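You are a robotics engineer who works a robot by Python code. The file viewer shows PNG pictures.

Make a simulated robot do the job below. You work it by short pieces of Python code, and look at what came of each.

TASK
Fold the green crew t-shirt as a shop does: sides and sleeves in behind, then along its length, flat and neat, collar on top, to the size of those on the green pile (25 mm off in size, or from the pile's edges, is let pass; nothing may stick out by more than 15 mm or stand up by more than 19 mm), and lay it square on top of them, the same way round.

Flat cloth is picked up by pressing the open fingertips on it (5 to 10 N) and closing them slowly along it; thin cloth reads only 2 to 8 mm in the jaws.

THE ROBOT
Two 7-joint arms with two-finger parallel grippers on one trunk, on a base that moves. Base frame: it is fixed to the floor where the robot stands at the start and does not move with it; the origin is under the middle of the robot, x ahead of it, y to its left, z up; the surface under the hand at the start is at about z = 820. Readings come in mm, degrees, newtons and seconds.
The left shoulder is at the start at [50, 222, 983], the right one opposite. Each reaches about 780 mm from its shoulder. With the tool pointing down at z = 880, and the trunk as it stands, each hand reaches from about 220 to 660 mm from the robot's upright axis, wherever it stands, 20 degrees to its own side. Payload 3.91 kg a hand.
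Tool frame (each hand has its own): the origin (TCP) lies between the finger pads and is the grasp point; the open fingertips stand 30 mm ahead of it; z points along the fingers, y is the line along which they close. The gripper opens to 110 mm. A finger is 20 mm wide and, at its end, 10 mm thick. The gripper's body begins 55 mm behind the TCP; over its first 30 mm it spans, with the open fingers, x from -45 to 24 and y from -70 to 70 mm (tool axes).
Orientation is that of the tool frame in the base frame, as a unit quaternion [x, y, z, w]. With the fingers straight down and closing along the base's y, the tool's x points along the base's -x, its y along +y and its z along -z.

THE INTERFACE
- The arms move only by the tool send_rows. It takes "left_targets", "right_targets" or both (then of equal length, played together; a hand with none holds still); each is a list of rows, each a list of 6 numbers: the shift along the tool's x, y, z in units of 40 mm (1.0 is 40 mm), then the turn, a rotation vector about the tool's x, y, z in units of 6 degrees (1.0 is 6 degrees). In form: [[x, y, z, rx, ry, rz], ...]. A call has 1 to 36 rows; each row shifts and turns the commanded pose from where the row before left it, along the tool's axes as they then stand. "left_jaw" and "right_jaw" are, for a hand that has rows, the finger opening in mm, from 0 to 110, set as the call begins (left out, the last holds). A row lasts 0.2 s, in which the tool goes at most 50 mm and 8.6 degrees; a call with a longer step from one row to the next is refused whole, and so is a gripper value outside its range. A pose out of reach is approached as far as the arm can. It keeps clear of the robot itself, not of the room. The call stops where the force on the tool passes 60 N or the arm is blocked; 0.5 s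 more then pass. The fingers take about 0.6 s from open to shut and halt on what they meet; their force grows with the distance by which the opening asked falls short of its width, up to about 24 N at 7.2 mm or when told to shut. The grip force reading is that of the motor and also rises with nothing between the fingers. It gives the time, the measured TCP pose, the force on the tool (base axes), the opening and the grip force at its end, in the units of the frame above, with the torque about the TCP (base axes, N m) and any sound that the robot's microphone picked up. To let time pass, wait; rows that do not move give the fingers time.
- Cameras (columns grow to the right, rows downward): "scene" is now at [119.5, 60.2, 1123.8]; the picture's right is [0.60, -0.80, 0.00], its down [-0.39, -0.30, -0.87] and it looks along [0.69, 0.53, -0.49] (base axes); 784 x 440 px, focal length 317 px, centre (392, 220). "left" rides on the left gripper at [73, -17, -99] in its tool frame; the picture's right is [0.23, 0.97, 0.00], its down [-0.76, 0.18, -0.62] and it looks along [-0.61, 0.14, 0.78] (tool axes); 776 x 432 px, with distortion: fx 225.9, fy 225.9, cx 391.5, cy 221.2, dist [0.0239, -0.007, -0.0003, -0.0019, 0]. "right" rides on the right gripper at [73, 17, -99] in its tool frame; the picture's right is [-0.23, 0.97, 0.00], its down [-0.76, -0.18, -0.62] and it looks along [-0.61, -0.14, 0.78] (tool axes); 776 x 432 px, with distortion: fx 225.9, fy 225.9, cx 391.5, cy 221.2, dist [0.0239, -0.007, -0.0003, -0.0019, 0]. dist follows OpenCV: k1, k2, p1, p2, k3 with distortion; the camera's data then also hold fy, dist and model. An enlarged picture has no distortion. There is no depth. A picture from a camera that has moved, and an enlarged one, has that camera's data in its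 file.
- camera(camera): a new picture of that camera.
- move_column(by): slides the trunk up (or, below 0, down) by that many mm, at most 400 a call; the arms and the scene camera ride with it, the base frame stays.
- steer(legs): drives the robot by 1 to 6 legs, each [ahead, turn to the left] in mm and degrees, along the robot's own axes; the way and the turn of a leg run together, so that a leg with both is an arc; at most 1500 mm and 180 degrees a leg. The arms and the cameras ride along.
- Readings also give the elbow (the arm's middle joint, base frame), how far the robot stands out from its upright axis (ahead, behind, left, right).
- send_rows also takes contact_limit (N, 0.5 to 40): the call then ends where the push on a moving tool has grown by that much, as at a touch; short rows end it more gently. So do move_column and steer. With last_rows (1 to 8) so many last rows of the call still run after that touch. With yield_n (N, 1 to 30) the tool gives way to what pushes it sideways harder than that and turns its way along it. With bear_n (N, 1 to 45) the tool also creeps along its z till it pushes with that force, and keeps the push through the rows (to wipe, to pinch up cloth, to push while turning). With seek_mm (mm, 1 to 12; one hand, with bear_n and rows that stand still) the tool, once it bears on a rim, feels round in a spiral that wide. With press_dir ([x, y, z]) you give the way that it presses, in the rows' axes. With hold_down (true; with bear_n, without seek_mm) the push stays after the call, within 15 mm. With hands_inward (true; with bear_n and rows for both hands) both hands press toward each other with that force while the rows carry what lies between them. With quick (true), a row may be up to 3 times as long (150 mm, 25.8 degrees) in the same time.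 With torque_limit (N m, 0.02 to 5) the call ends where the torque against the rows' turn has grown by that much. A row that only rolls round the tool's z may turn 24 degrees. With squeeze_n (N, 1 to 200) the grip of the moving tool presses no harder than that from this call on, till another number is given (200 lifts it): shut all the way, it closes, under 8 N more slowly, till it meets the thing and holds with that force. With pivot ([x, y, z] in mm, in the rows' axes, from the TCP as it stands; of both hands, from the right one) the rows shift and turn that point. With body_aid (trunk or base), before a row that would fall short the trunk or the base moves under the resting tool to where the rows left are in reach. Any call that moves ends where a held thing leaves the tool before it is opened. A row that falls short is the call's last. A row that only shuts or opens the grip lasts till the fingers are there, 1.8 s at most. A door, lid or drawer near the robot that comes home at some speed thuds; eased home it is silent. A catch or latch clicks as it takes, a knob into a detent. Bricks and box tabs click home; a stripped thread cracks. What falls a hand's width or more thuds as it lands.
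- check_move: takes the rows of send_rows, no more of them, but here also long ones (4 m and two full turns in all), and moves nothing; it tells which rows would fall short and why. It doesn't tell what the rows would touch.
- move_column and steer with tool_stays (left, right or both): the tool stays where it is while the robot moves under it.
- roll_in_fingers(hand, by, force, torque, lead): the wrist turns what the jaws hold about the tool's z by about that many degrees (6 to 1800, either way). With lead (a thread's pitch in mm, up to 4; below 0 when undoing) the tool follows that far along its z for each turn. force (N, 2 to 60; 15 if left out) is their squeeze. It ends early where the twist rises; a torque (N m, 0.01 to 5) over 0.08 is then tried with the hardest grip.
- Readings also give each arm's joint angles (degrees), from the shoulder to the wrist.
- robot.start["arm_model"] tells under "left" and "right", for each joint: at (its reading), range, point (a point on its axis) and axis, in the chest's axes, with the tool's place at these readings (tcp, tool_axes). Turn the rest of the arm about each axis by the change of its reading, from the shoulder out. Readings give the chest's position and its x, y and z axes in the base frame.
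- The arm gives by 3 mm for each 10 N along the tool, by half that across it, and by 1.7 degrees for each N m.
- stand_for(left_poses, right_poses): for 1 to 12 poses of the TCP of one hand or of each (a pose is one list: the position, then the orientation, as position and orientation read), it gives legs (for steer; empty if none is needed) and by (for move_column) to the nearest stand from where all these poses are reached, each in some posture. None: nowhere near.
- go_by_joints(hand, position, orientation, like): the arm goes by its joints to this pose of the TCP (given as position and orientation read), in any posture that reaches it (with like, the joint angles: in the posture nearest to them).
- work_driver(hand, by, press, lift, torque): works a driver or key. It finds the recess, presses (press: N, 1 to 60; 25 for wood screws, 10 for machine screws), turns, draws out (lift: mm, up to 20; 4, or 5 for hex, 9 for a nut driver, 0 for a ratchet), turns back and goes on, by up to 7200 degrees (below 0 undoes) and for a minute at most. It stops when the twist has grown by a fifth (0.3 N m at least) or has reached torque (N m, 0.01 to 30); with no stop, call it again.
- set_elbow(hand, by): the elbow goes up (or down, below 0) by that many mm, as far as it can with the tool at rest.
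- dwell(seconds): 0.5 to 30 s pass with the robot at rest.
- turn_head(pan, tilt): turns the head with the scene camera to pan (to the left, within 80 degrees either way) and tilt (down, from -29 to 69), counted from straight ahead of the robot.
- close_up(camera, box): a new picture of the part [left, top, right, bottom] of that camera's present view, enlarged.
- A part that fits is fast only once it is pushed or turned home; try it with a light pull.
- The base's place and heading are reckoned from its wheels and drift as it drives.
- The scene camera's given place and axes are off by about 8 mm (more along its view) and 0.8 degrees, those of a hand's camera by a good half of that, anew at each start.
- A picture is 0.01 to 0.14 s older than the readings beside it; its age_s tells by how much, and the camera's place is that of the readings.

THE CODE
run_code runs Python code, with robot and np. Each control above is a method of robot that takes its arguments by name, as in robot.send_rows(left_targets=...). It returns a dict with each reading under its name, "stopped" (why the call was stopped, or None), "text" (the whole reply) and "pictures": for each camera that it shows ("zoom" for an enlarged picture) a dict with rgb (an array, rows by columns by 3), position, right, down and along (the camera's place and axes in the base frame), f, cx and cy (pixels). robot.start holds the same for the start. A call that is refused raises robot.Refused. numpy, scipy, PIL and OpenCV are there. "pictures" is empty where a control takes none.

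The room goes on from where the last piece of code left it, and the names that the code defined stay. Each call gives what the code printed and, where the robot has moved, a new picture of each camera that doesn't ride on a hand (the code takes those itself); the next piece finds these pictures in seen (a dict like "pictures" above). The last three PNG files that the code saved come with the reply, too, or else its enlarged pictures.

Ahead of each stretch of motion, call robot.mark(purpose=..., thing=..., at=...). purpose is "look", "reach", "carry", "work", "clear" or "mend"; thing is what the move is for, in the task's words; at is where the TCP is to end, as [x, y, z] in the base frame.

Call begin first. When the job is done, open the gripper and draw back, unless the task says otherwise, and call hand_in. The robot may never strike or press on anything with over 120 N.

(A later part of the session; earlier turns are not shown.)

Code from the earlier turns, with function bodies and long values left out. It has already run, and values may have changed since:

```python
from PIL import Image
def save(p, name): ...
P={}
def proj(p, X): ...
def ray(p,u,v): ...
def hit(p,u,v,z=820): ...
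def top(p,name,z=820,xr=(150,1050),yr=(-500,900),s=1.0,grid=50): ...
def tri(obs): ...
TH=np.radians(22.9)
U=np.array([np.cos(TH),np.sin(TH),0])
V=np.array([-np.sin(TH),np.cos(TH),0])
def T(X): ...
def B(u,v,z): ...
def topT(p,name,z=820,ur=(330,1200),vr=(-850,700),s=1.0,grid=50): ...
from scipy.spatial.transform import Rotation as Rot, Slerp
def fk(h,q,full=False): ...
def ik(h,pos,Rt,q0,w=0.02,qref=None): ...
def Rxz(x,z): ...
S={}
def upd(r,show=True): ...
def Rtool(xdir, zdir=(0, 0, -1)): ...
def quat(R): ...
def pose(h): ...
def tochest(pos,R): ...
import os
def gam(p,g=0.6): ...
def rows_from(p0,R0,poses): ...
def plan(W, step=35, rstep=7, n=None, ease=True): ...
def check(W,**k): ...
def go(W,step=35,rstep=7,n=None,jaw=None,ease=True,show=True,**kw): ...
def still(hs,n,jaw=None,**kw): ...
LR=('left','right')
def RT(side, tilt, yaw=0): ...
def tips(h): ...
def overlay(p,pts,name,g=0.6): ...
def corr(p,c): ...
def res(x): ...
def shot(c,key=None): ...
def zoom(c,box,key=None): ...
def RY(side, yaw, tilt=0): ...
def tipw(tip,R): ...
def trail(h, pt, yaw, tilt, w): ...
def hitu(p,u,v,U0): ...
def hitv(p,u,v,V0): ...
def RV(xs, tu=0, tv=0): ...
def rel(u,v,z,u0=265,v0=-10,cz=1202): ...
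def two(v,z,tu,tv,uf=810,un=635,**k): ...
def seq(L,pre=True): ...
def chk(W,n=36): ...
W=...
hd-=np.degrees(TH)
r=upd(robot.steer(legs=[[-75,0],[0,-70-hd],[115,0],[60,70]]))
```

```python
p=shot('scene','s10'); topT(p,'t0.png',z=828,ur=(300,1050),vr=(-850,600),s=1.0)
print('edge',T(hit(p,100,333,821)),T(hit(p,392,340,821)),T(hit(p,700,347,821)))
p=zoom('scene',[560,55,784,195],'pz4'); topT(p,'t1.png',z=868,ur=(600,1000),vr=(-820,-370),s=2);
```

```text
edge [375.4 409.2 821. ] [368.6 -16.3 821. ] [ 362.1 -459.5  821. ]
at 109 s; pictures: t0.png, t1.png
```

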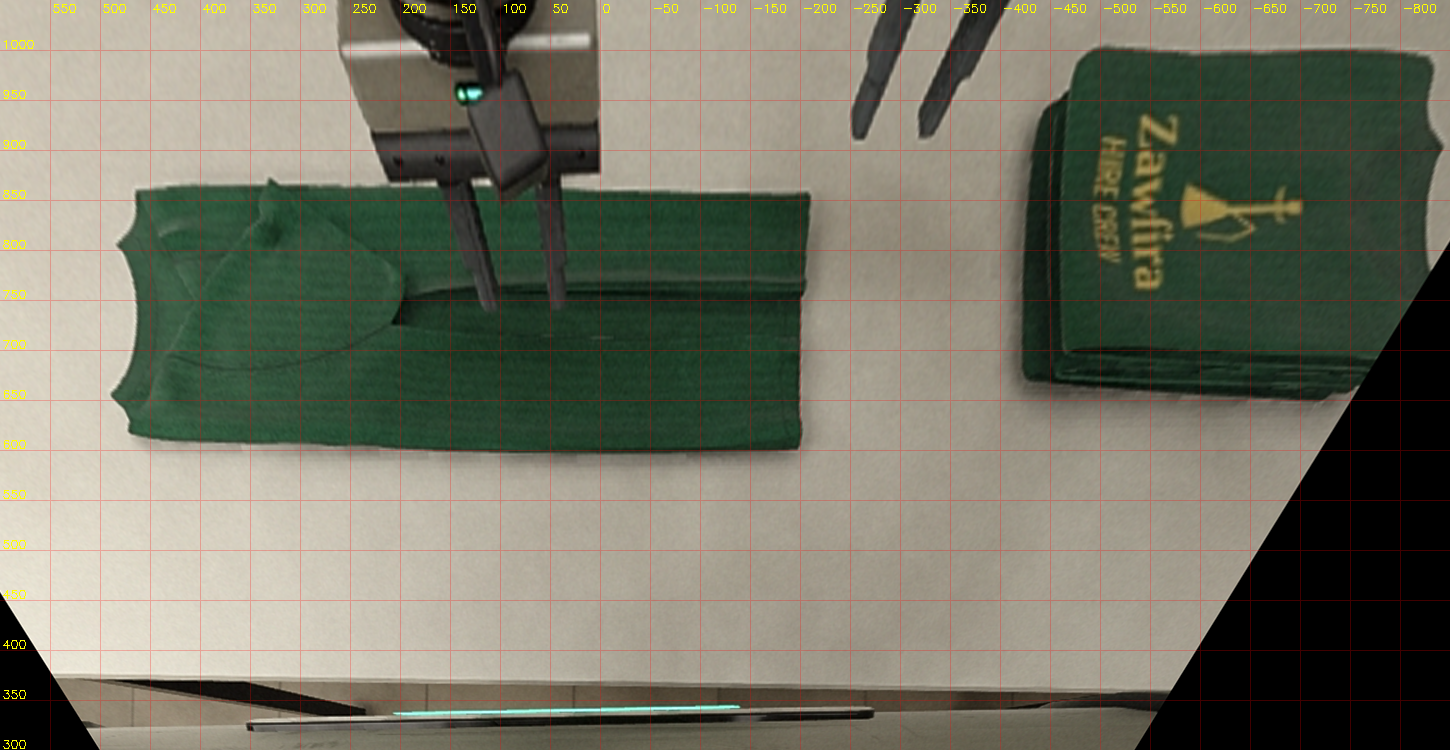

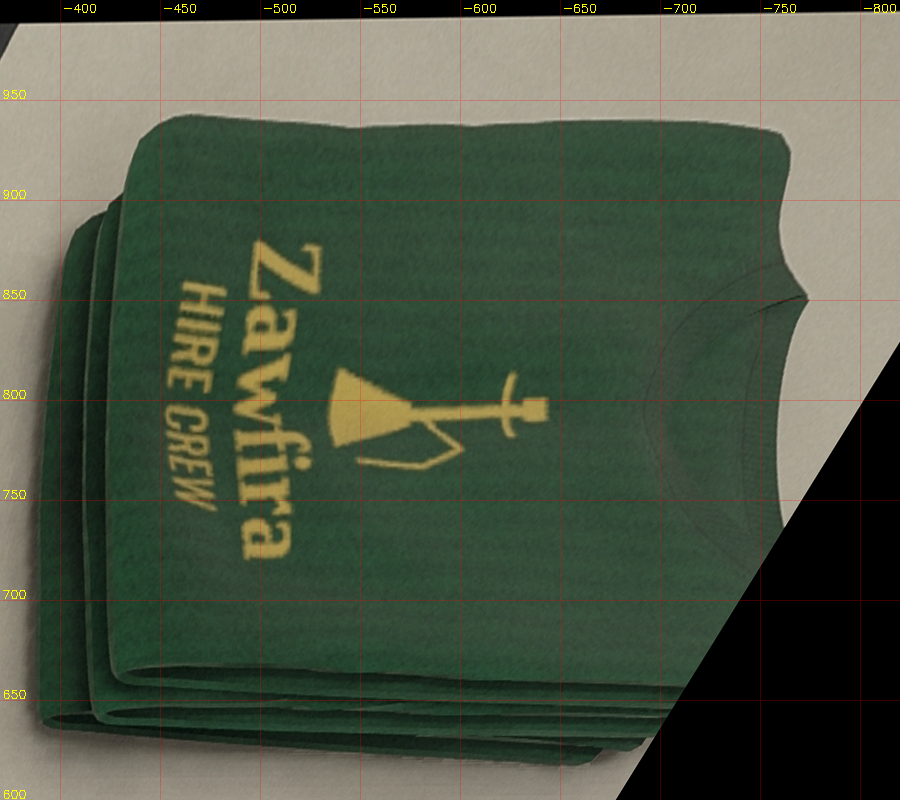

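```python
r=upd(robot.steer(legs=[[80,-1.5]]))
W={'right':[(B(814,-190,950),RV(1)),(B(812,-182,895),RV(1))],'left':[(B(650,-120,960),RV(-1)),(B(636,-178,895),RV(-1))]}
check({'right':W['right']+[(B(812,-182,853),RV(1))],'left':W['left']+[(B(636,-178,853),RV(-1))]})
go(W)
topT(shot('left','l6'),'t1.png',z=828,ur=(560,880),vr=(-280,-80),s=2.5,grid=20)
topT(shot('right','r6'),'t2.png',z=828,ur=(560,880),vr=(-280,-80),s=2.5,grid=20)
Image.fromarray(np.hstack([np.array(Image.open('t1.png')),np.array(Image.open('t2.png'))])).save('b.png')
os.remove('t1.png');os.remove('t2.png')
Image.fromarray(gam(P['l6'])).save('a.png');Image.fromarray(gam(P['r6'])).save('c.png')
```

```text
t 110.6 stopped: None
  left [ 691.1   39.3 1000.8] F [-1.2 -3.3  0.4] w 36.0 g 0.0 q [  99.5   21.4 -103.7   96.8   97.8  -78.8   74.2]
  right [ 805.3 -221.1 1000.7] F [-1.4  2.6  0. ] w 36.2 g 0.1 q [  98.8   33.4 -107.5   72.6  101.1  -80.3 -143.6]
  robot [263.9  -4.6] -0.2 chest z 1201.3
11 rows
every row is in reach
t 113.8 stopped: None
  left [ 635.3 -178.2  894.5] F [-0.2 -1.2 -0.1] w 36.0 g 0.1 q [  84.7  -20.7 -109.    61.7   93.9  -72.6   82.9]
  right [ 811.1 -182.   894.8] F [-0.7  1.1  0.4] w 36.2 g 0.0 q [  87.5   24.8 -110.3   64.6   97.6  -69.7 -141.3]
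  robot [264.3  -4.5] -0.2 chest z 1201.1
at 114 s; pictures: scene, b.png, a.png, c.png
```

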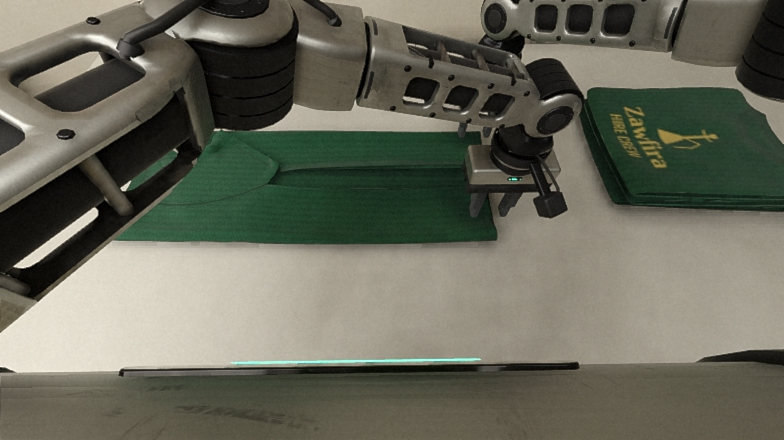

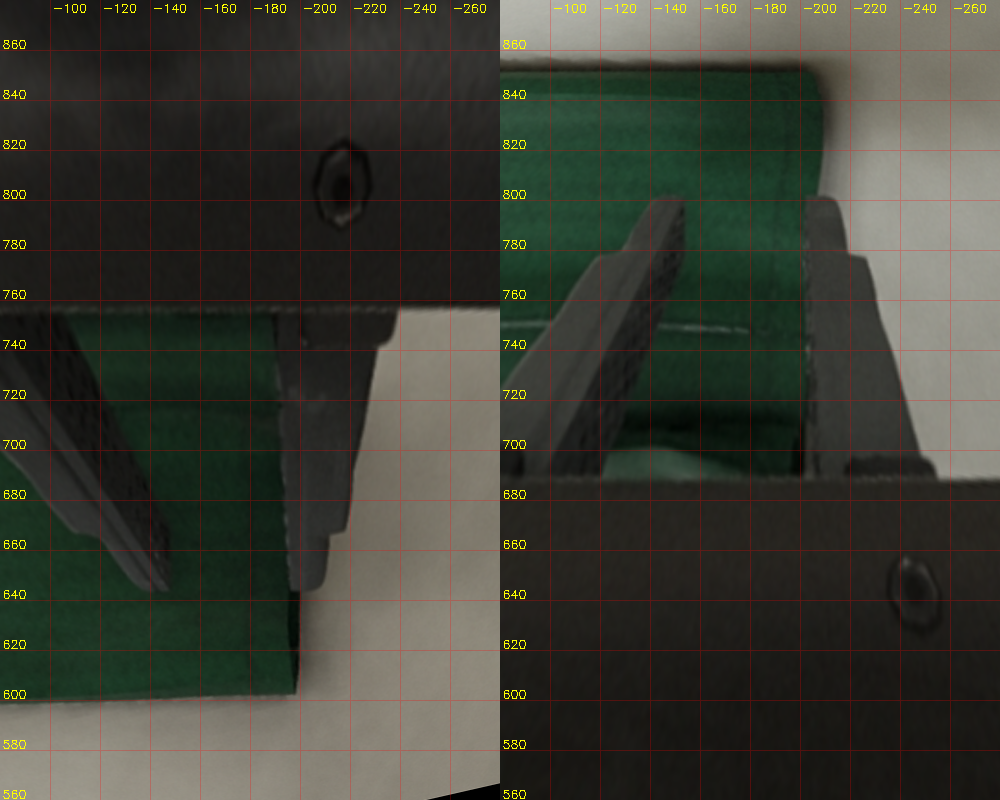

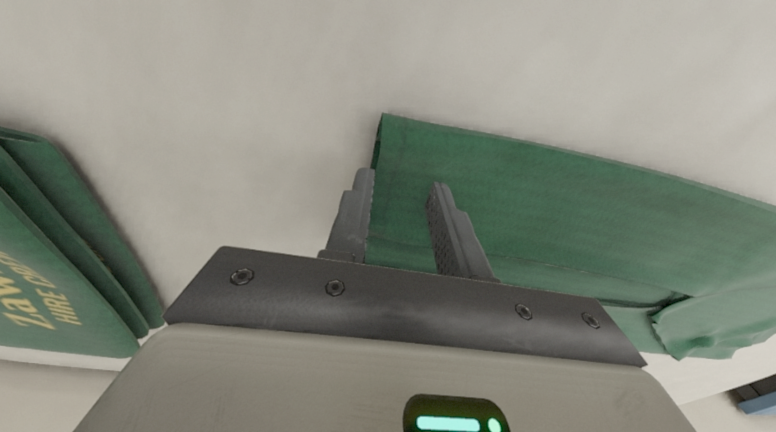

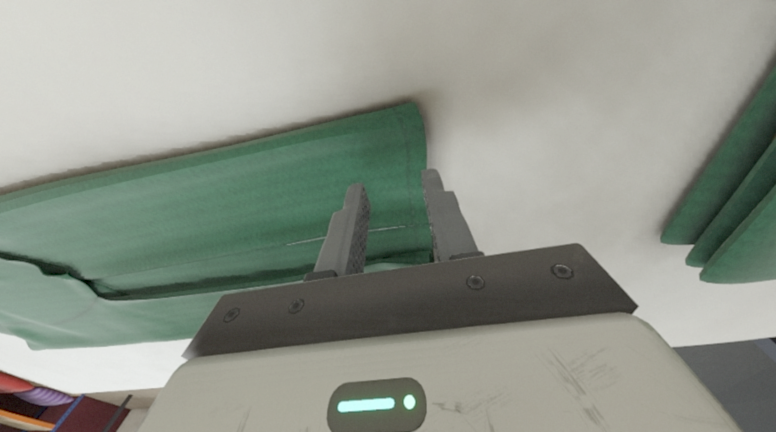

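```python
go({'left':[(B(636,-171,864),RV(-1))],'right':[(B(812,-178,864),RV(1))]},step=14,show=False)
still(LR,7,bear_n=8)
r=still(LR,10,jaw=0,bear_n=8,squeeze_n=7)
Image.fromarray(gam(zoom('left',[290,80,520,260]))).save('a.png');Image.fromarray(gam(zoom('right',[280,70,510,260]))).save('b.png')
```

```text
t 117.1 stopped: None
  left [ 635.6 -171.3  856.1] F [-0.2 -1.4  2.9] w 36.0 g 0.2 q [  79.8  -20.6 -111.8   59.3   90.9  -69.6   81.8]
  right [ 812.4 -178.5  854.6] F [-2.4  2.3  8.4] w 36.3 g 0.1 q [  82.3   21.8 -110.1   59.1   95.5  -66.9 -142.7]
  robot [264.3  -4.5] -0.2 chest z 1201.2
t 122.1 stopped: None
  left [ 635.9 -170.8  854.1] F [-1.8 -0.9  7.6] w 3.4 g 11.1 q [  79.5  -20.5 -111.8   59.4   90.2  -69.4   82. ]
  right [ 812.5 -178.7  854.6] F [0.8 0.2 7.8] w 2.7 g 7.8 q [  82.2   21.9 -110.    59.4   95.   -66.8 -142. ]
  robot [264.3  -4.5] -0.2 chest z 1201.2
at 122 s; pictures: scene, a.png, b.png
```

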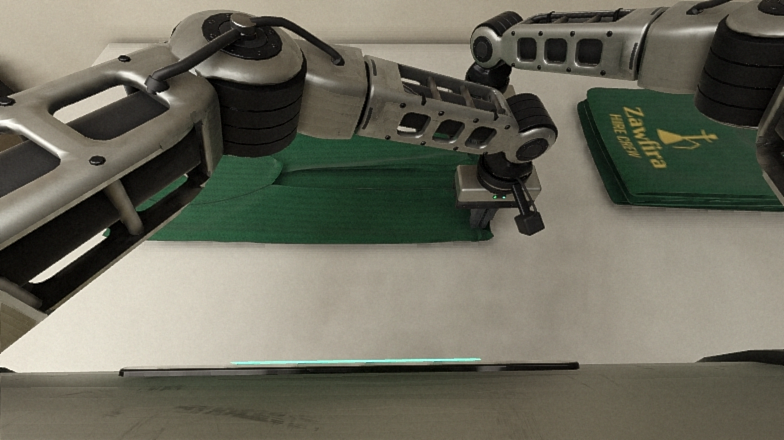

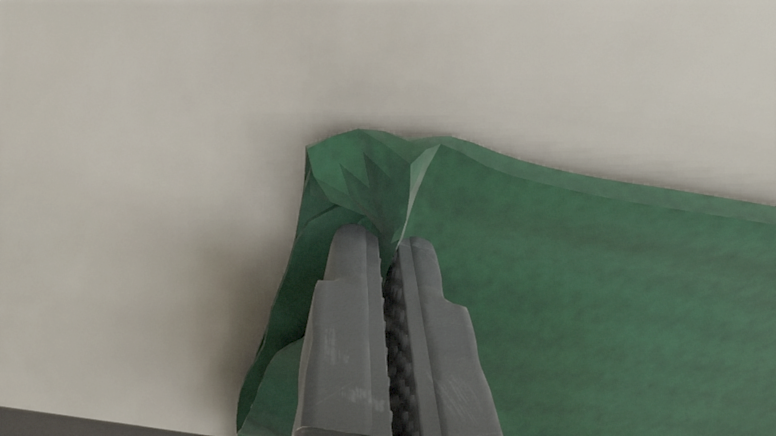

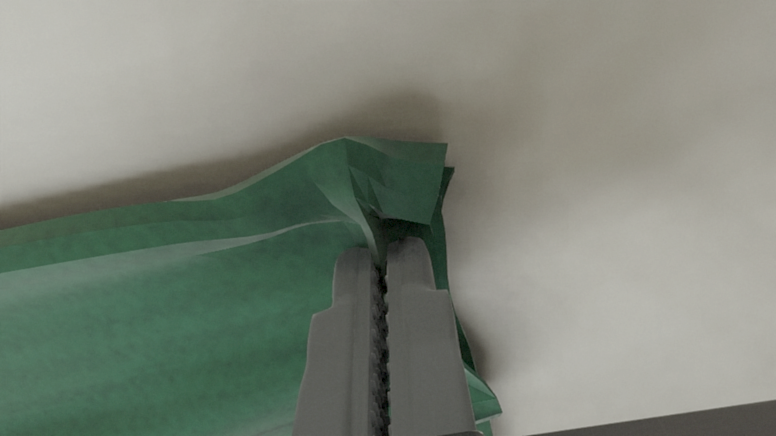

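```python
robot.mark(purpose='work',thing='green crew t-shirt: fold the hem up to the collar',at=B(812,175,865).tolist())
def two(v,z,tu,tv,uf=812.5,un=636,dv=-7):
    Rf=RV(1,tu,tv);Rn=RV(-1,tu,tv)
    return (B(uf,v+dv/2,z)-30*Rf[:,2],Rf),(B(un,v-dv/2,z)-30*Rn[:,2],Rn)
W=seq([two(-175,850,0,0),two(-172,890,2,-4)])
go(W,step=16,jaw=0,squeeze_n=16)
Image.fromarray(gam(shot('left'))).save('a.png');Image.fromarray(gam(shot('right'))).save('b.png')
Image.fromarray(gam(zoom('scene',[400,130,620,260]))).save('c.png')
```

```text
t 124.0 stopped: None
  left [ 636.1 -166.7  916.1] F [-1.7 -0.8 -1.6] w 3.1 g 14.6 q [  86.8  -14.3 -105.6   72.    90.1  -71.    87. ]
  right [ 811.  -173.7  915.1] F [-1.6  1.4 -0.9] w 2.5 g 14.0 q [  89.3   23.9 -108.9   67.7   92.9  -73.4 -136.4]
  robot [264.3  -4.5] -0.2 chest z 1201.1
at 124 s; pictures: scene, a.png, b.png, c.png
```

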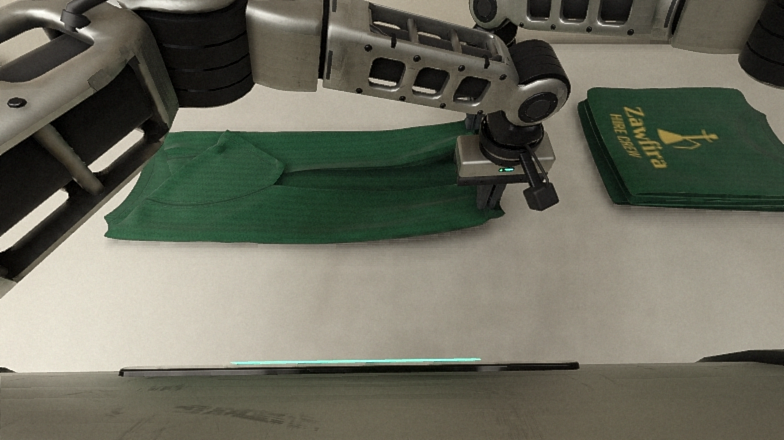

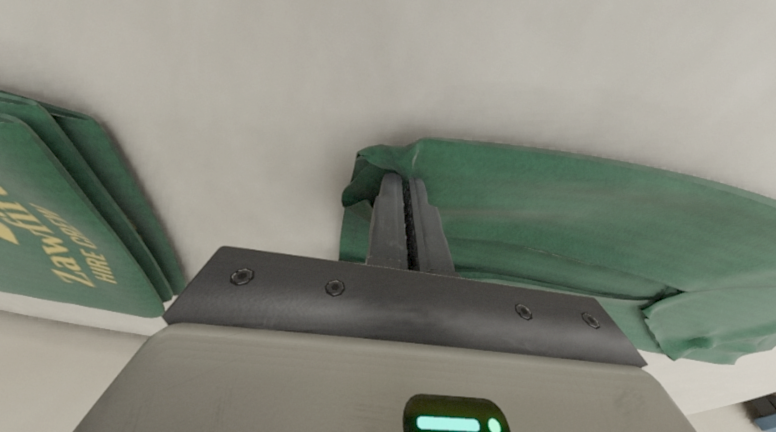

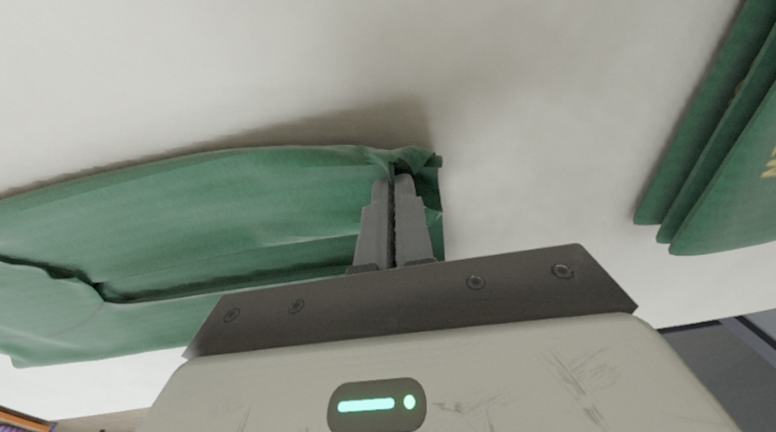

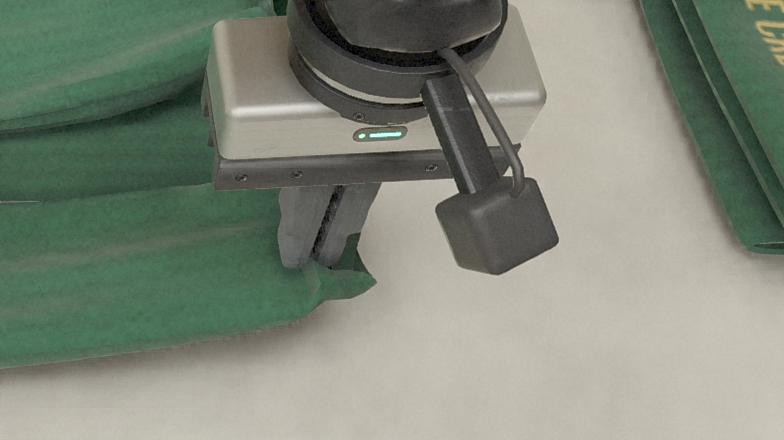

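```python
robot.mark(purpose='mend',thing='green crew t-shirt: set the hem down to grip all its layers',at=B(812,-178,895).tolist())
go(seq([two(-176,855,0,0),two(-180,831,0,0)]),step=16,show=False)
still(LR,2,jaw=42)
W={'right':[(B(814,-187,880),RV(1)),(B(844,-180,900),RV(1))],'left':[(B(635,-180,880),RV(-1)),(B(612,-172,900),RV(-1))]}
go(W,step=16)
Image.fromarray(gam(shot('left','l6'))).save('a.png');Image.fromarray(gam(shot('right','r6'))).save('c.png')
topT(P['l6'],'t1.png',z=828,ur=(560,880),vr=(-280,-80),s=2.5,grid=20)
topT(P['r6'],'t2.png',z=828,ur=(560,880),vr=(-280,-80),s=2.5,grid=20)
Image.fromarray(np.hstack([np.array(Image.open('t1.png')),np.array(Image.open('t2.png'))])).save('b.png')
os.remove('t1.png');os.remove('t2.png')
```

```text
t 126.7 stopped: None
  left [ 635.8 -176.2  860.9] F [-0.8 -0.9  0.4] w 42.1 g 0.2 q [  78.6  -21.2 -110.1   57.9   89.4  -71.    81.5]
  right [ 812.9 -183.5  860.3] F [-0.7  3.7  0.1] w 42.5 g 0.1 q [  81.3   23.4 -107.3   60.3   93.   -67.7 -142.8]
  robot [264.3  -4.5] -0.2 chest z 1205.4
t 128.4 stopped: None
  left [ 612.2 -172.4  899.8] F [ 0.6 -1.  -0.6] w 42.1 g 0.1 q [  83.6  -18.1 -106.7   69.4   89.4  -74.    88.5]
  right [ 843.9 -179.2  899.9] F [-3.6  1.1 -0.5] w 42.5 g 0.2 q [  83.4   18.3 -103.7   49.5   95.6  -74.1 -148.9]
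  robot [264.3  -4.5] -0.2 chest z 1205.4
at 128 s; pictures: scene, a.png, c.png, b.png
```

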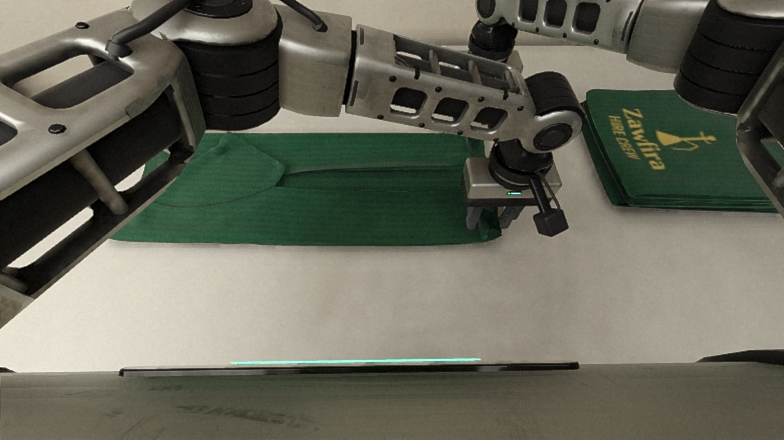

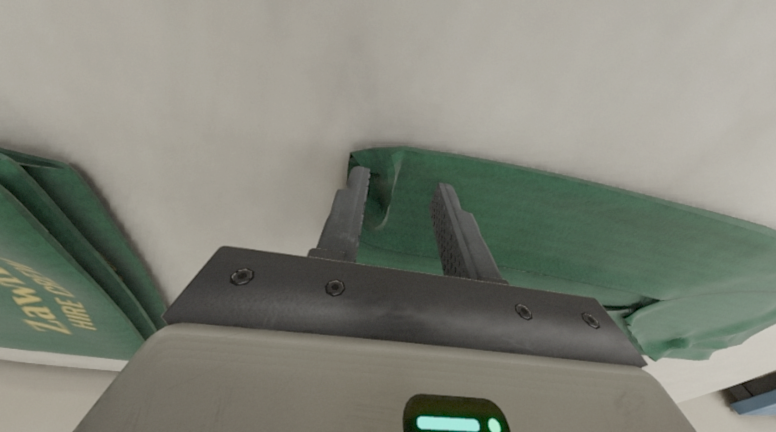

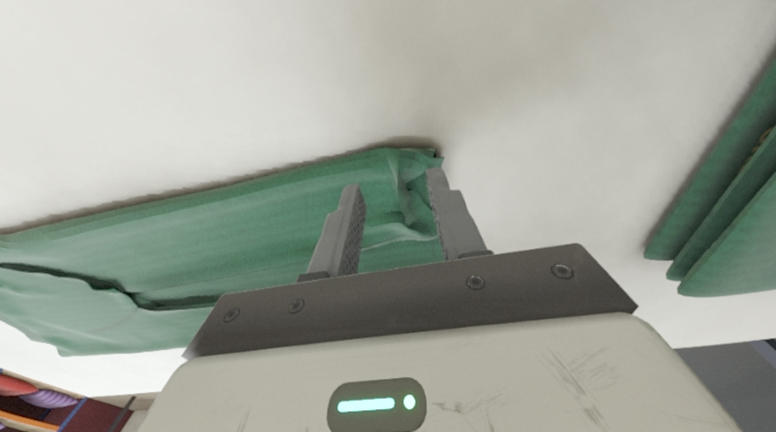

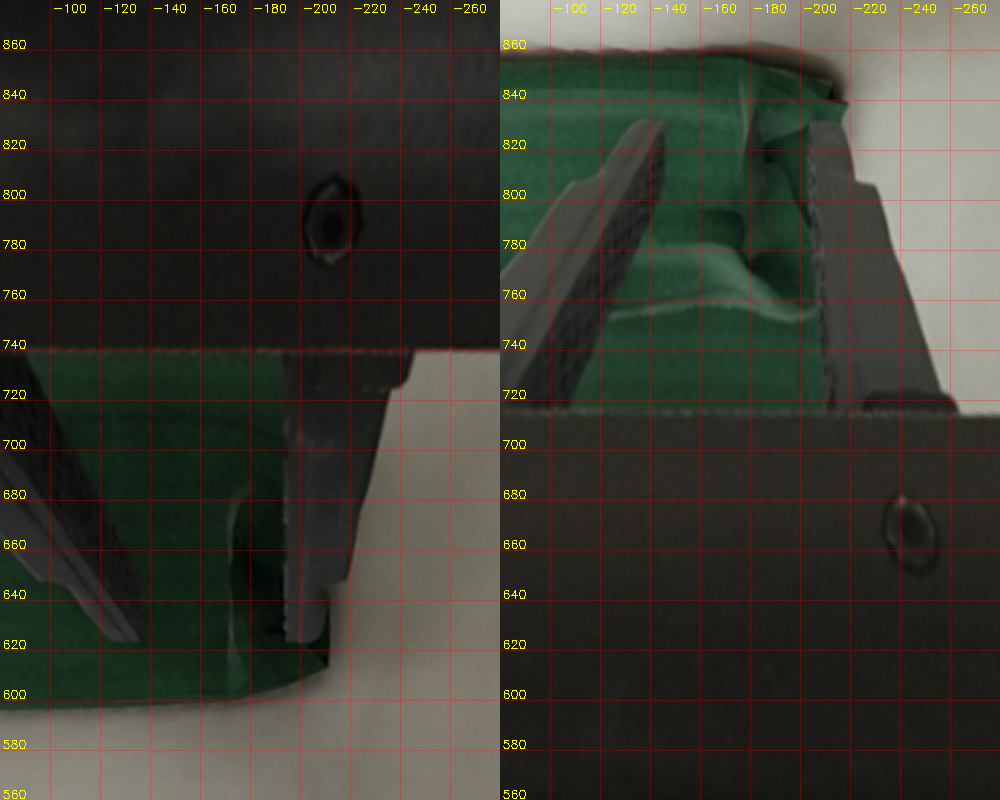

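```python
a=gam(zoom('left',[300,125,480,255],'za'));b=gam(zoom('right',[320,130,500,260],'zb'));c=gam(zoom('scene',[430,180,560,253],'zc'))
Image.fromarray(a).save('a.png');Image.fromarray(b).save('b.png');Image.fromarray(c).save('c.png')
```

```text
at 128 s; pictures: a.png, b.png, c.png
```

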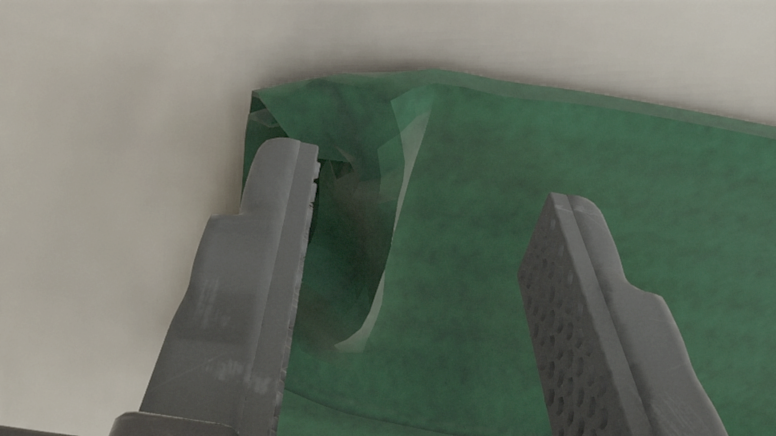

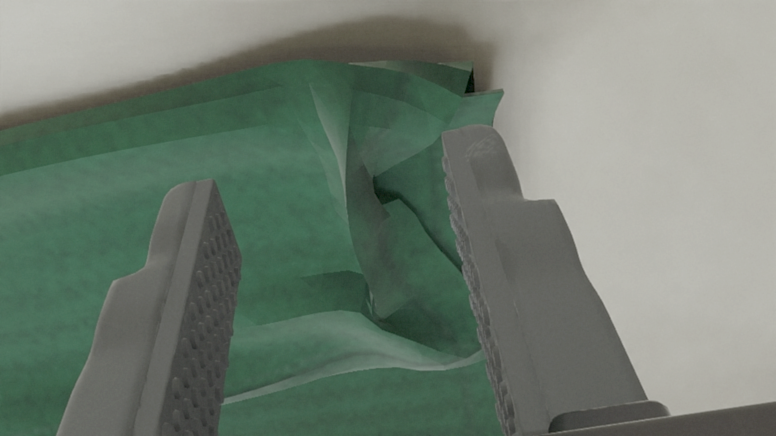

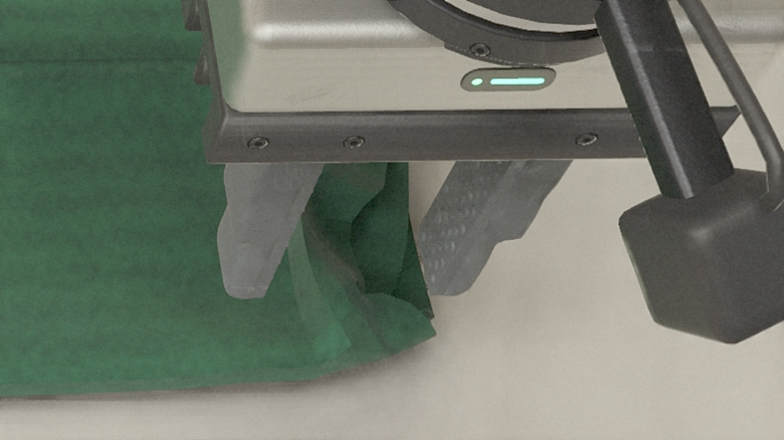

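```python
robot.mark(purpose='reach',thing='green crew t-shirt: hem corners',at=B(846,-177,854).tolist())
go({'left':[(B(609,-174,864),RV(-1))],'right':[(B(846,-176,864),RV(1))]},step=14,show=False,jaw=46)
still(LR,8,bear_n=10)
r=still(LR,10,jaw=0,bear_n=10,squeeze_n=7.5)
Image.fromarray(gam(zoom('left',[290,100,520,260]))).save('a.png');Image.fromarray(gam(zoom('right',[280,100,510,260]))).save('b.png')
Image.fromarray(gam(zoom('scene',[430,190,560,263]))).save('c.png')
```

```text
t 131.5 stopped: None
  left [ 608.3 -174.3  854.6] F [-1.2  0.7  9.9] w 46.1 g 0.0 q [  78.8  -20.3 -111.3   64.6   87.7  -69.9   87.7]
  right [ 846.8 -176.7  853.9] F [-3.   0.4 10.1] w 45.4 g 0.1 q [  77.6   13.9 -102.7   40.1   94.4  -70.9 -153.2]
  robot [264.3  -4.5] -0.2 chest z 1203.8
t 136.6 stopped: None
  left [ 608.7 -174.2  854.5] F [-1.1  0.6 10. ] w 9.0 g 6.3 q [  78.6  -20.2 -111.    64.6   87.3  -70.    87.4]
  right [ 846.7 -175.6  854.1] F [-1.3  4.3 11.4] w 12.0 g 6.6 q [  77.6   14.4 -102.3   41.2   93.8  -70.4 -153.1]
  robot [264.3  -4.5] -0.2 chest z 1203.7
at 137 s; pictures: scene, a.png, b.png, c.png
```

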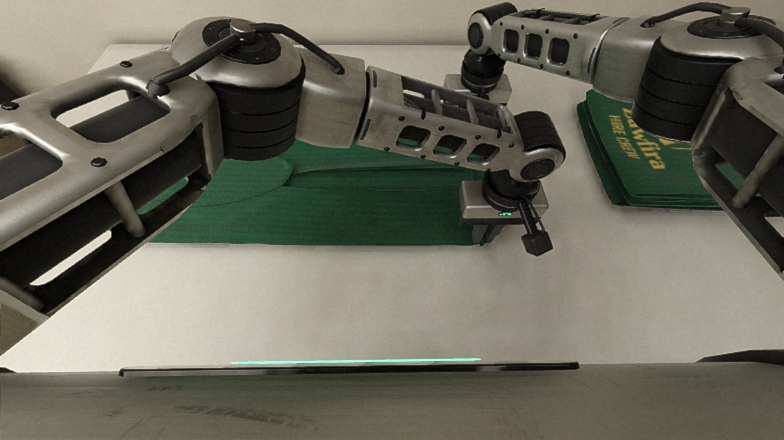

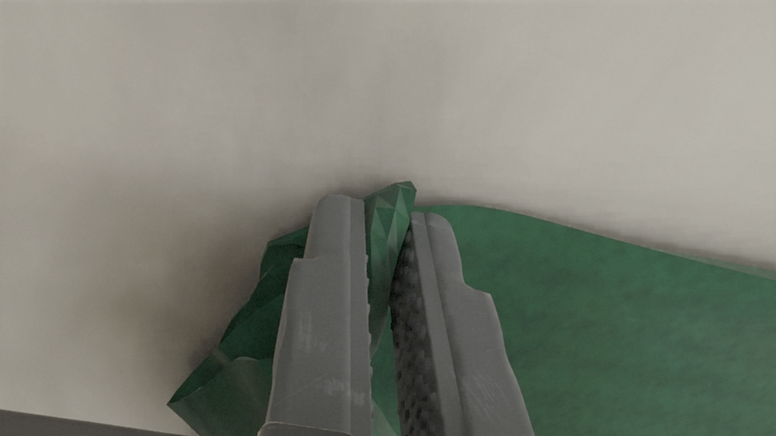

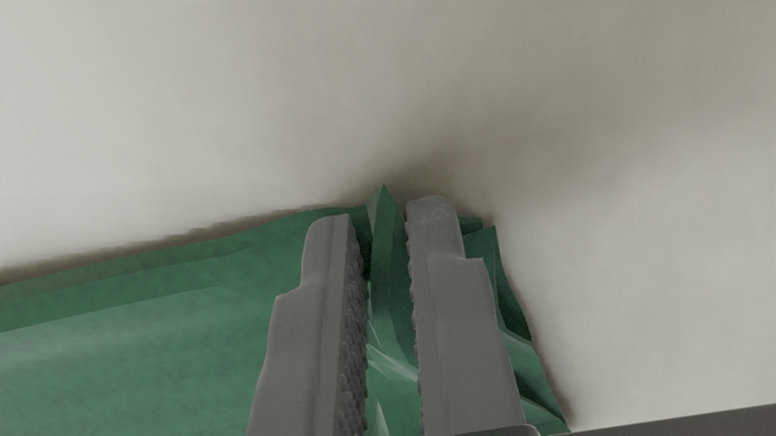

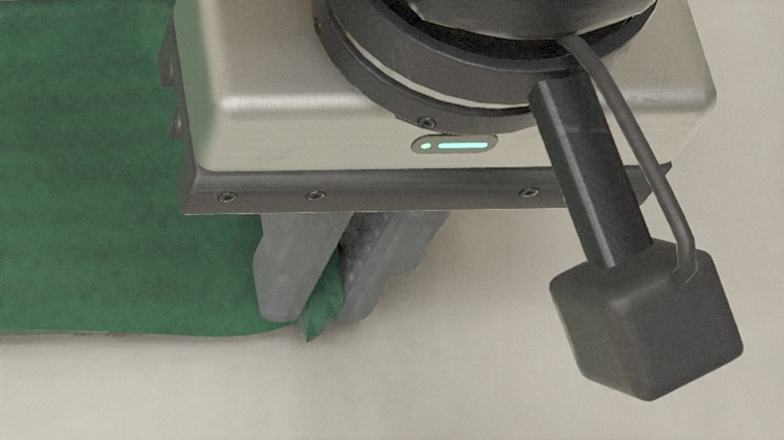

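```python
def two(v,z,tu,tv,uf=847,un=608,dv=-1.5,dz=0,tun=None):
    Rf=RV(1,tu,tv);Rn=RV(-1,tu if tun is None else tun,tv)
    return (B(uf,v+dv/2,z+dz)-30*Rf[:,2],Rf),(B(un,v-dv/2,z+dz)-30*Rn[:,2],Rn)
up=[two(-175,850,0,0),two(-175,1000,8,-12,tun=3),two(-175,1200,22,-25,tun=10,dz=-25)]
print(chk(seq(up)))
for cz,tu,tv,c in ((1130,30,15,150),(1130,35,15,170),(1130,35,25,190),(1130,35,35,230),(1180,35,20,160),(1204,35,20,160),(1204,35,35,220)):
    L=up+[two(-30,1060,25,-15,tun=5),two(c,845,tu,tv,dz=1204-cz,tun=0)]
    print(cz,tu,tv,c,chk(seq(L)))
```

```text
every row is in reach
1130 30 15 150 every row is in reach
1130 35 15 170 every row is in reach
1130 35 25 190 every row is in reach
1130 35 35 230 every row is in reach
1180 35 20 160 every row is in reach
1204 35 20 160 every row is in reach
1204 35 35 220 right hand would fall short: row 36 (row 36: the arm would meet the robot's body; short by 6.0 mm and 1.0 degrees; the last pose is in reach with the trunk moved by -150.0 mm; with body_aid the robot looks for a place from which the rows are in reach)
at 137 s; pictures: scene
```

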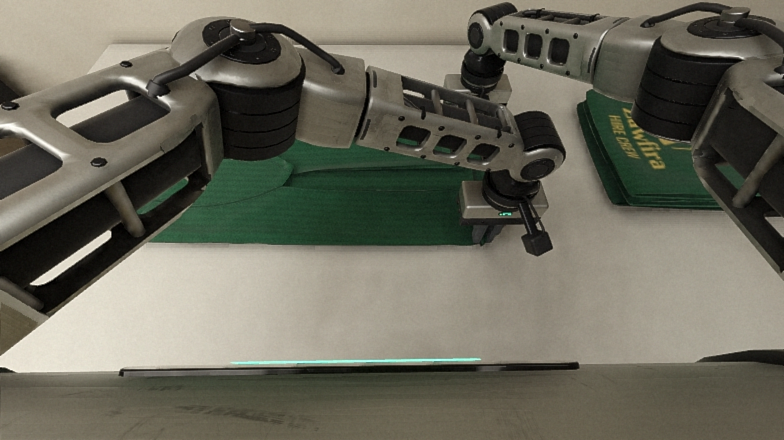

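```python
robot.mark(purpose='work',thing='green crew t-shirt: fold the hem up to the collar',at=B(835,125,865).tolist())
W=seq([two(-175,850,0,0),two(-175,1000,8,-12,tun=3),two(-175,1190,22,-25,tun=10)])
go(W,step=24,jaw=0,squeeze_n=14)
Image.fromarray(gam(shot('left','l7'))).save('a.png');Image.fromarray(gam(shot('right','r7'))).save('b.png')
p=shot('scene','s11'); topT(p,'t0.png',z=825,ur=(450,1000),vr=(-400,500),s=1.3);
```

```text
t 140.8 stopped: None
  left [ 602.4 -163.4 1212.4] F [ 2.4 -1.3 -0.9] w 5.5 g 12.8 q [111.2  -0.1 -76.6  92.3  99.  -78.7  99.6]
  right [ 838.3 -162.9 1208.2] F [-3.1  0.8 -3.8] w 5.8 g 14.3 q [ 117.6   16.4 -104.    68.7   83.7  -97.8 -138.4]
  robot [264.3  -4.5] -0.2 chest z 1205.6
at 141 s; pictures: scene, a.png, b.png, t0.png
```

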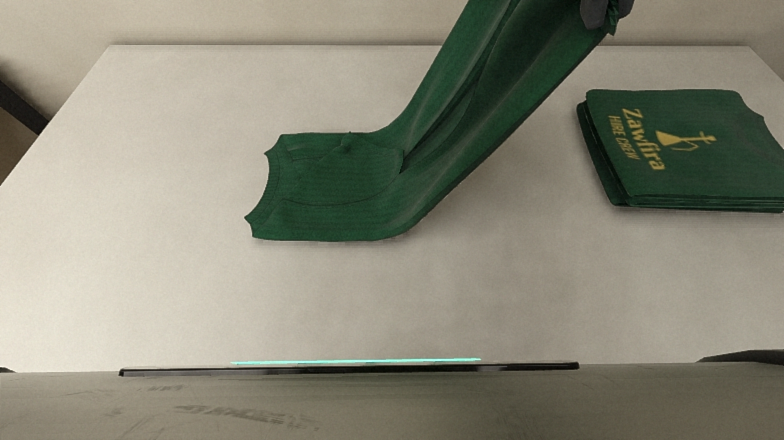

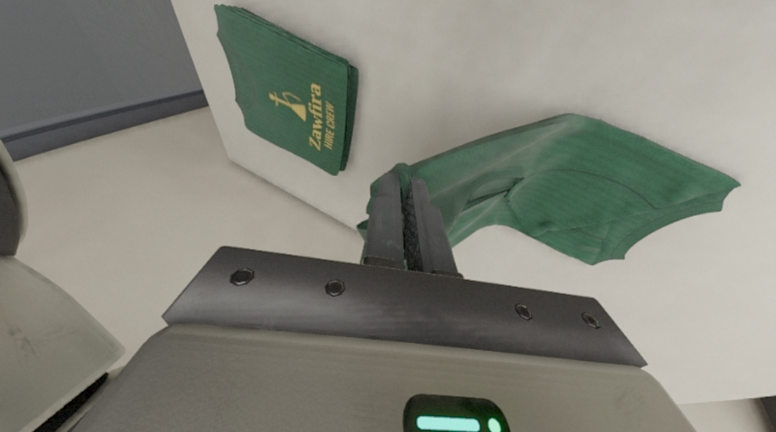

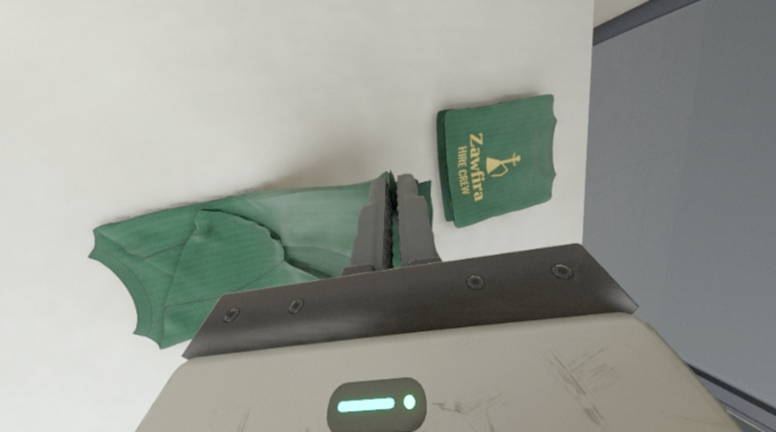

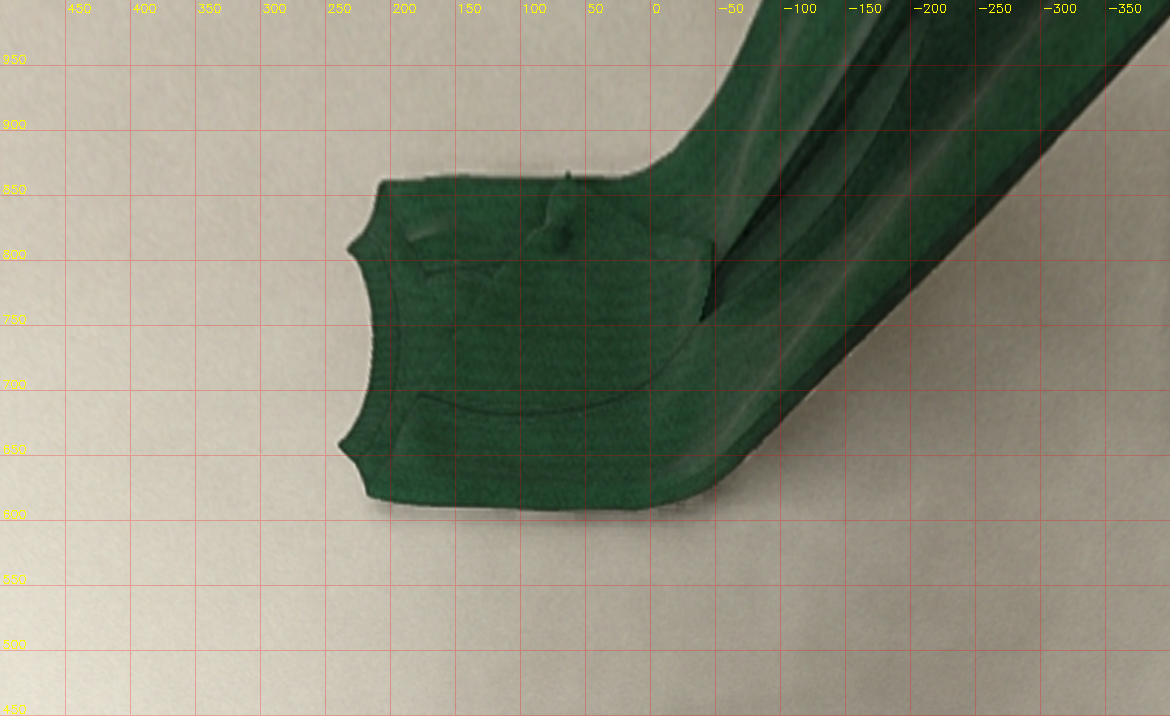

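```python
def down(tvf,tvn,tu=33):
    L=[]
    for v,z,f in [(-130,1118,.15),(-40,1048,.4),(55,962,.7),(112,892,.9),(130,860,1)]:
        Rf=RV(1,22+(tu-22)*f,-25+(tvf+25)*f);Rn=RV(-1,10-10*f,-25+(tvn+25)*f)
        L.append(((B(848+3*f,v-3,z)-30*Rf[:,2],Rf),(B(608+3*f,v+3,z)-30*Rn[:,2],Rn)))
    return seq(L)
for a in [(0,-25,33),(8,-25,30),(-5,-25,38),(12,-25,26)]: print(a,chk(down(*a),n=24))
```

```text
(0, -25, 33) every row is in reach
(8, -25, 30) every row is in reach
(-5, -25, 38) right hand would fall short: row 24 (row 24: joint 2 at its end (1 is at the shoulder); short by 5.0 mm and 0.0 degrees; the last pose is in reach with the trunk moved by -50.0 mm; with body_aid the robot looks for a place from which the rows are in reach)
(12, -25, 26) every row is in reach
at 141 s; pictures: scene
```

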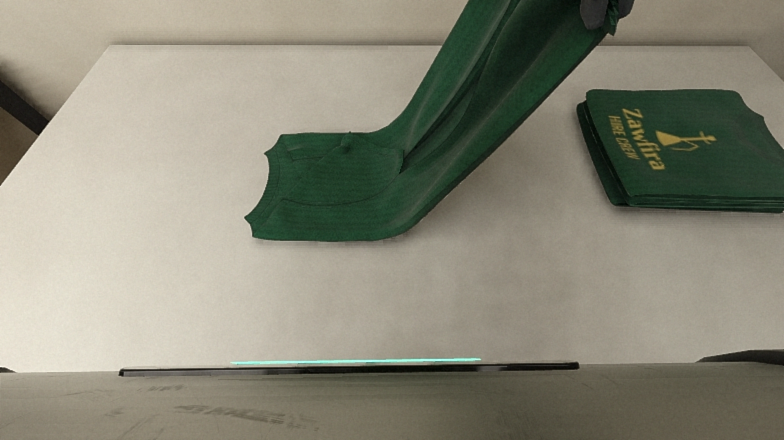

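```python
go(down(6,-25,30),step=24)
Image.fromarray(gam(shot('left','l7'))).save('a.png');Image.fromarray(gam(shot('right','r7'))).save('b.png')
p=shot('scene','s12'); topT(p,'t0.png',z=835,ur=(500,950),vr=(-250,350),s=2);
```

```text
t 145.7 stopped: None
  left [612.  144.9 885.1] F [ 0.  -0.8  3.1] w 5.6 g 12.7 q [ 71.1  59.3 -99.  118.4  82.9 -50.8  56.6]
  right [834.7 124.2 884.6] F [-4.6 -0.  -0.9] w 5.7 g 13.8 q [  76.5  -18.8 -107.4   37.9   64.1  -53.8 -107.3]
  robot [264.3  -4.5] -0.2 chest z 1206.2
at 146 s; pictures: scene, a.png, b.png, t0.png
```

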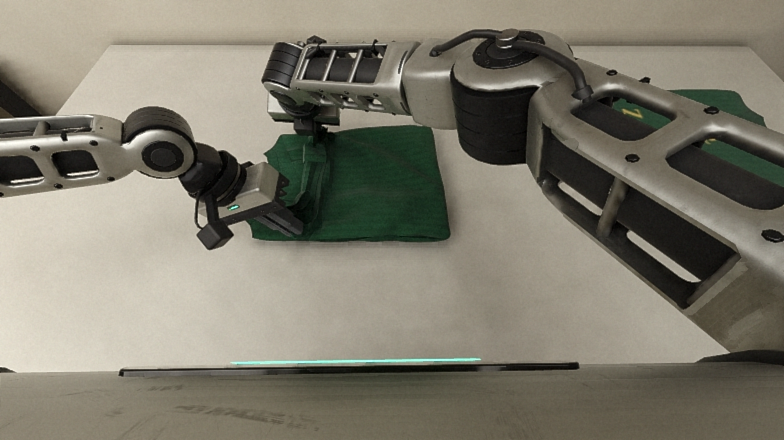

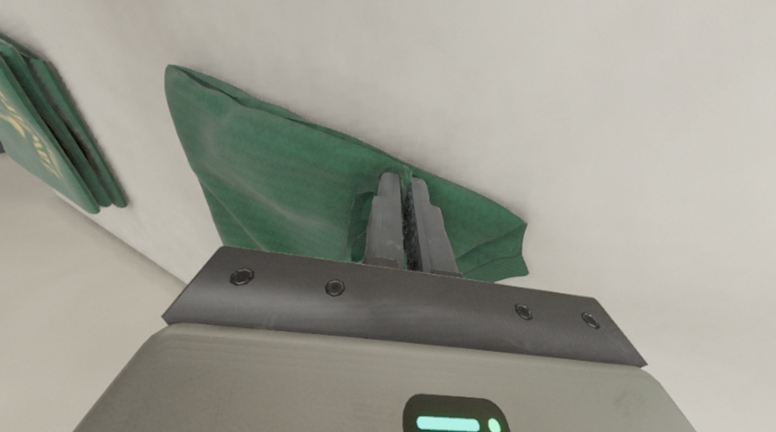

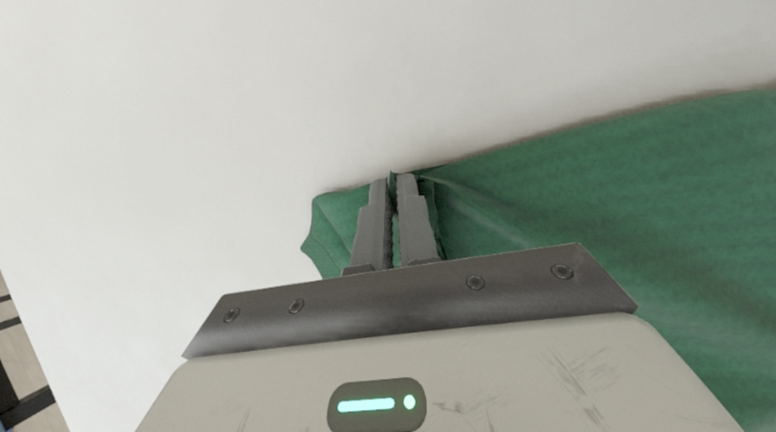

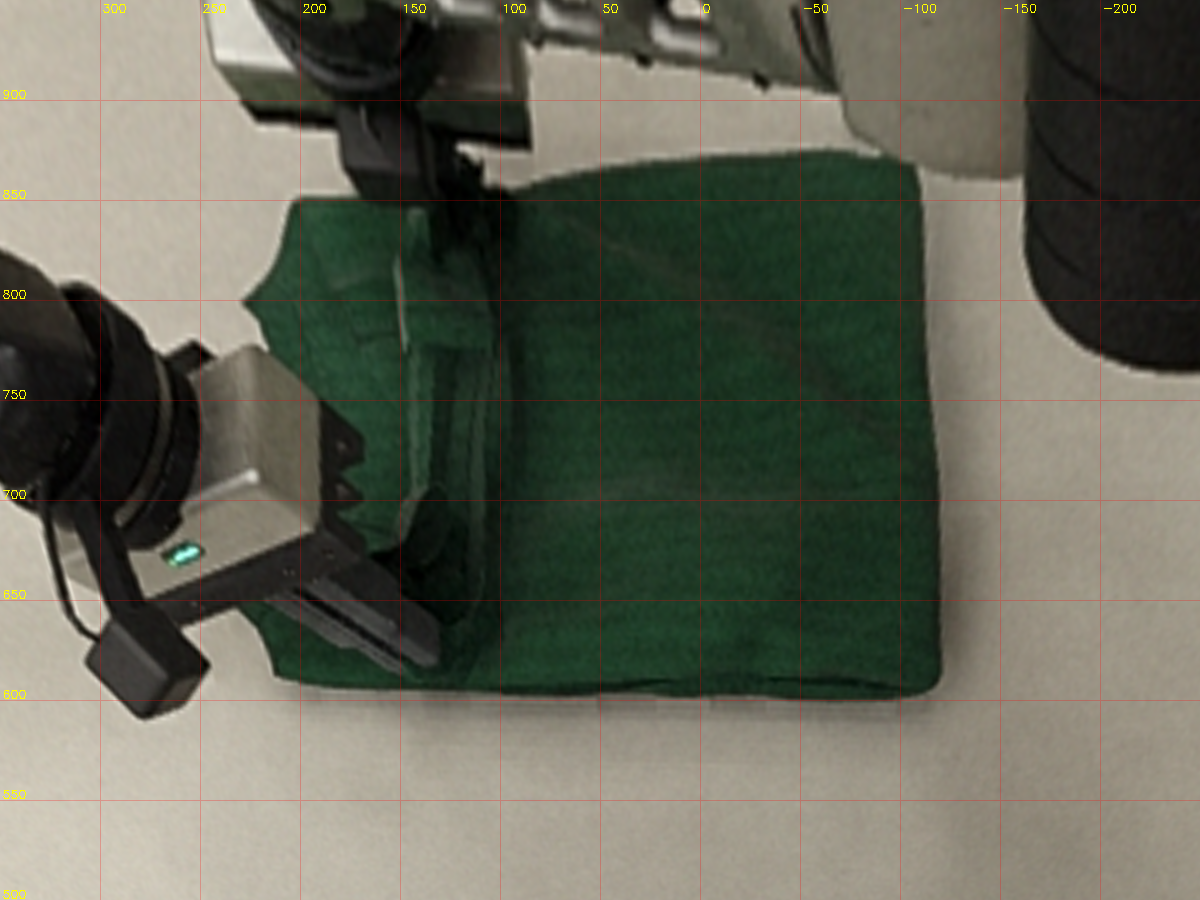

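```python
Rf=RV(1,27,6);Rn=RV(-1,0,-25)
go({'right':[tipw((852,121,851),Rf)],'left':[tipw((611,134,850),Rn)]},step=6,show=False)
robot.mark(purpose='clear',thing='green crew t-shirt',at=B(810,110,915).tolist())
still(LR,2,jaw=50)
Rf=RV(1,24,15);Rn=RV(-1,0,5)
go({'right':[tipw((850,123,872),RV(1,26,9)),tipw((822,115,895),Rf)],'left':[tipw((613,138,872),RV(-1,0,-18)),tipw((645,120,895),Rn)]},step=16,jaw=70)
Image.fromarray(gam(shot('left','l7'))).save('a.png');Image.fromarray(gam(shot('right','r7'))).save('b.png')
p=shot('scene','s12'); Image.fromarray(gam(zoom('scene',[225,110,470,255],'za'))).save('c.png')
```

```text
t 147.5 stopped: None
  left [610.4 146.3 877.8] F [ 0.6 -0.5  0.7] w 49.9 g 0.1 q [  72.3   59.1 -101.7  117.9   82.9  -49.1   56. ]
  right [838.3 118.  878.2] F [-3.2  2.7 -0.3] w 49.9 g 0.0 q [  75.2  -19.8 -104.7   32.4   68.3  -54.4 -114.7]
  robot [264.3  -4.5] -0.2 chest z 1205.0
t 149.4 stopped: None
  left [645.4 117.2 925.1] F [-0.8  0.7 -2. ] w 69.9 g 0.0 q [  85.1   34.9 -102.2  110.9   79.7  -82.7   77.9]
  right [810.2 107.7 921.7] F [-1.3  2.  -1.3] w 69.9 g 0.0 q [  82.2   -4.7 -102.9   60.7   69.3  -53.6 -102.1]
  robot [264.3  -4.5] -0.2 chest z 1205.7
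at 149 s; pictures: scene, a.png, b.png, c.png
```

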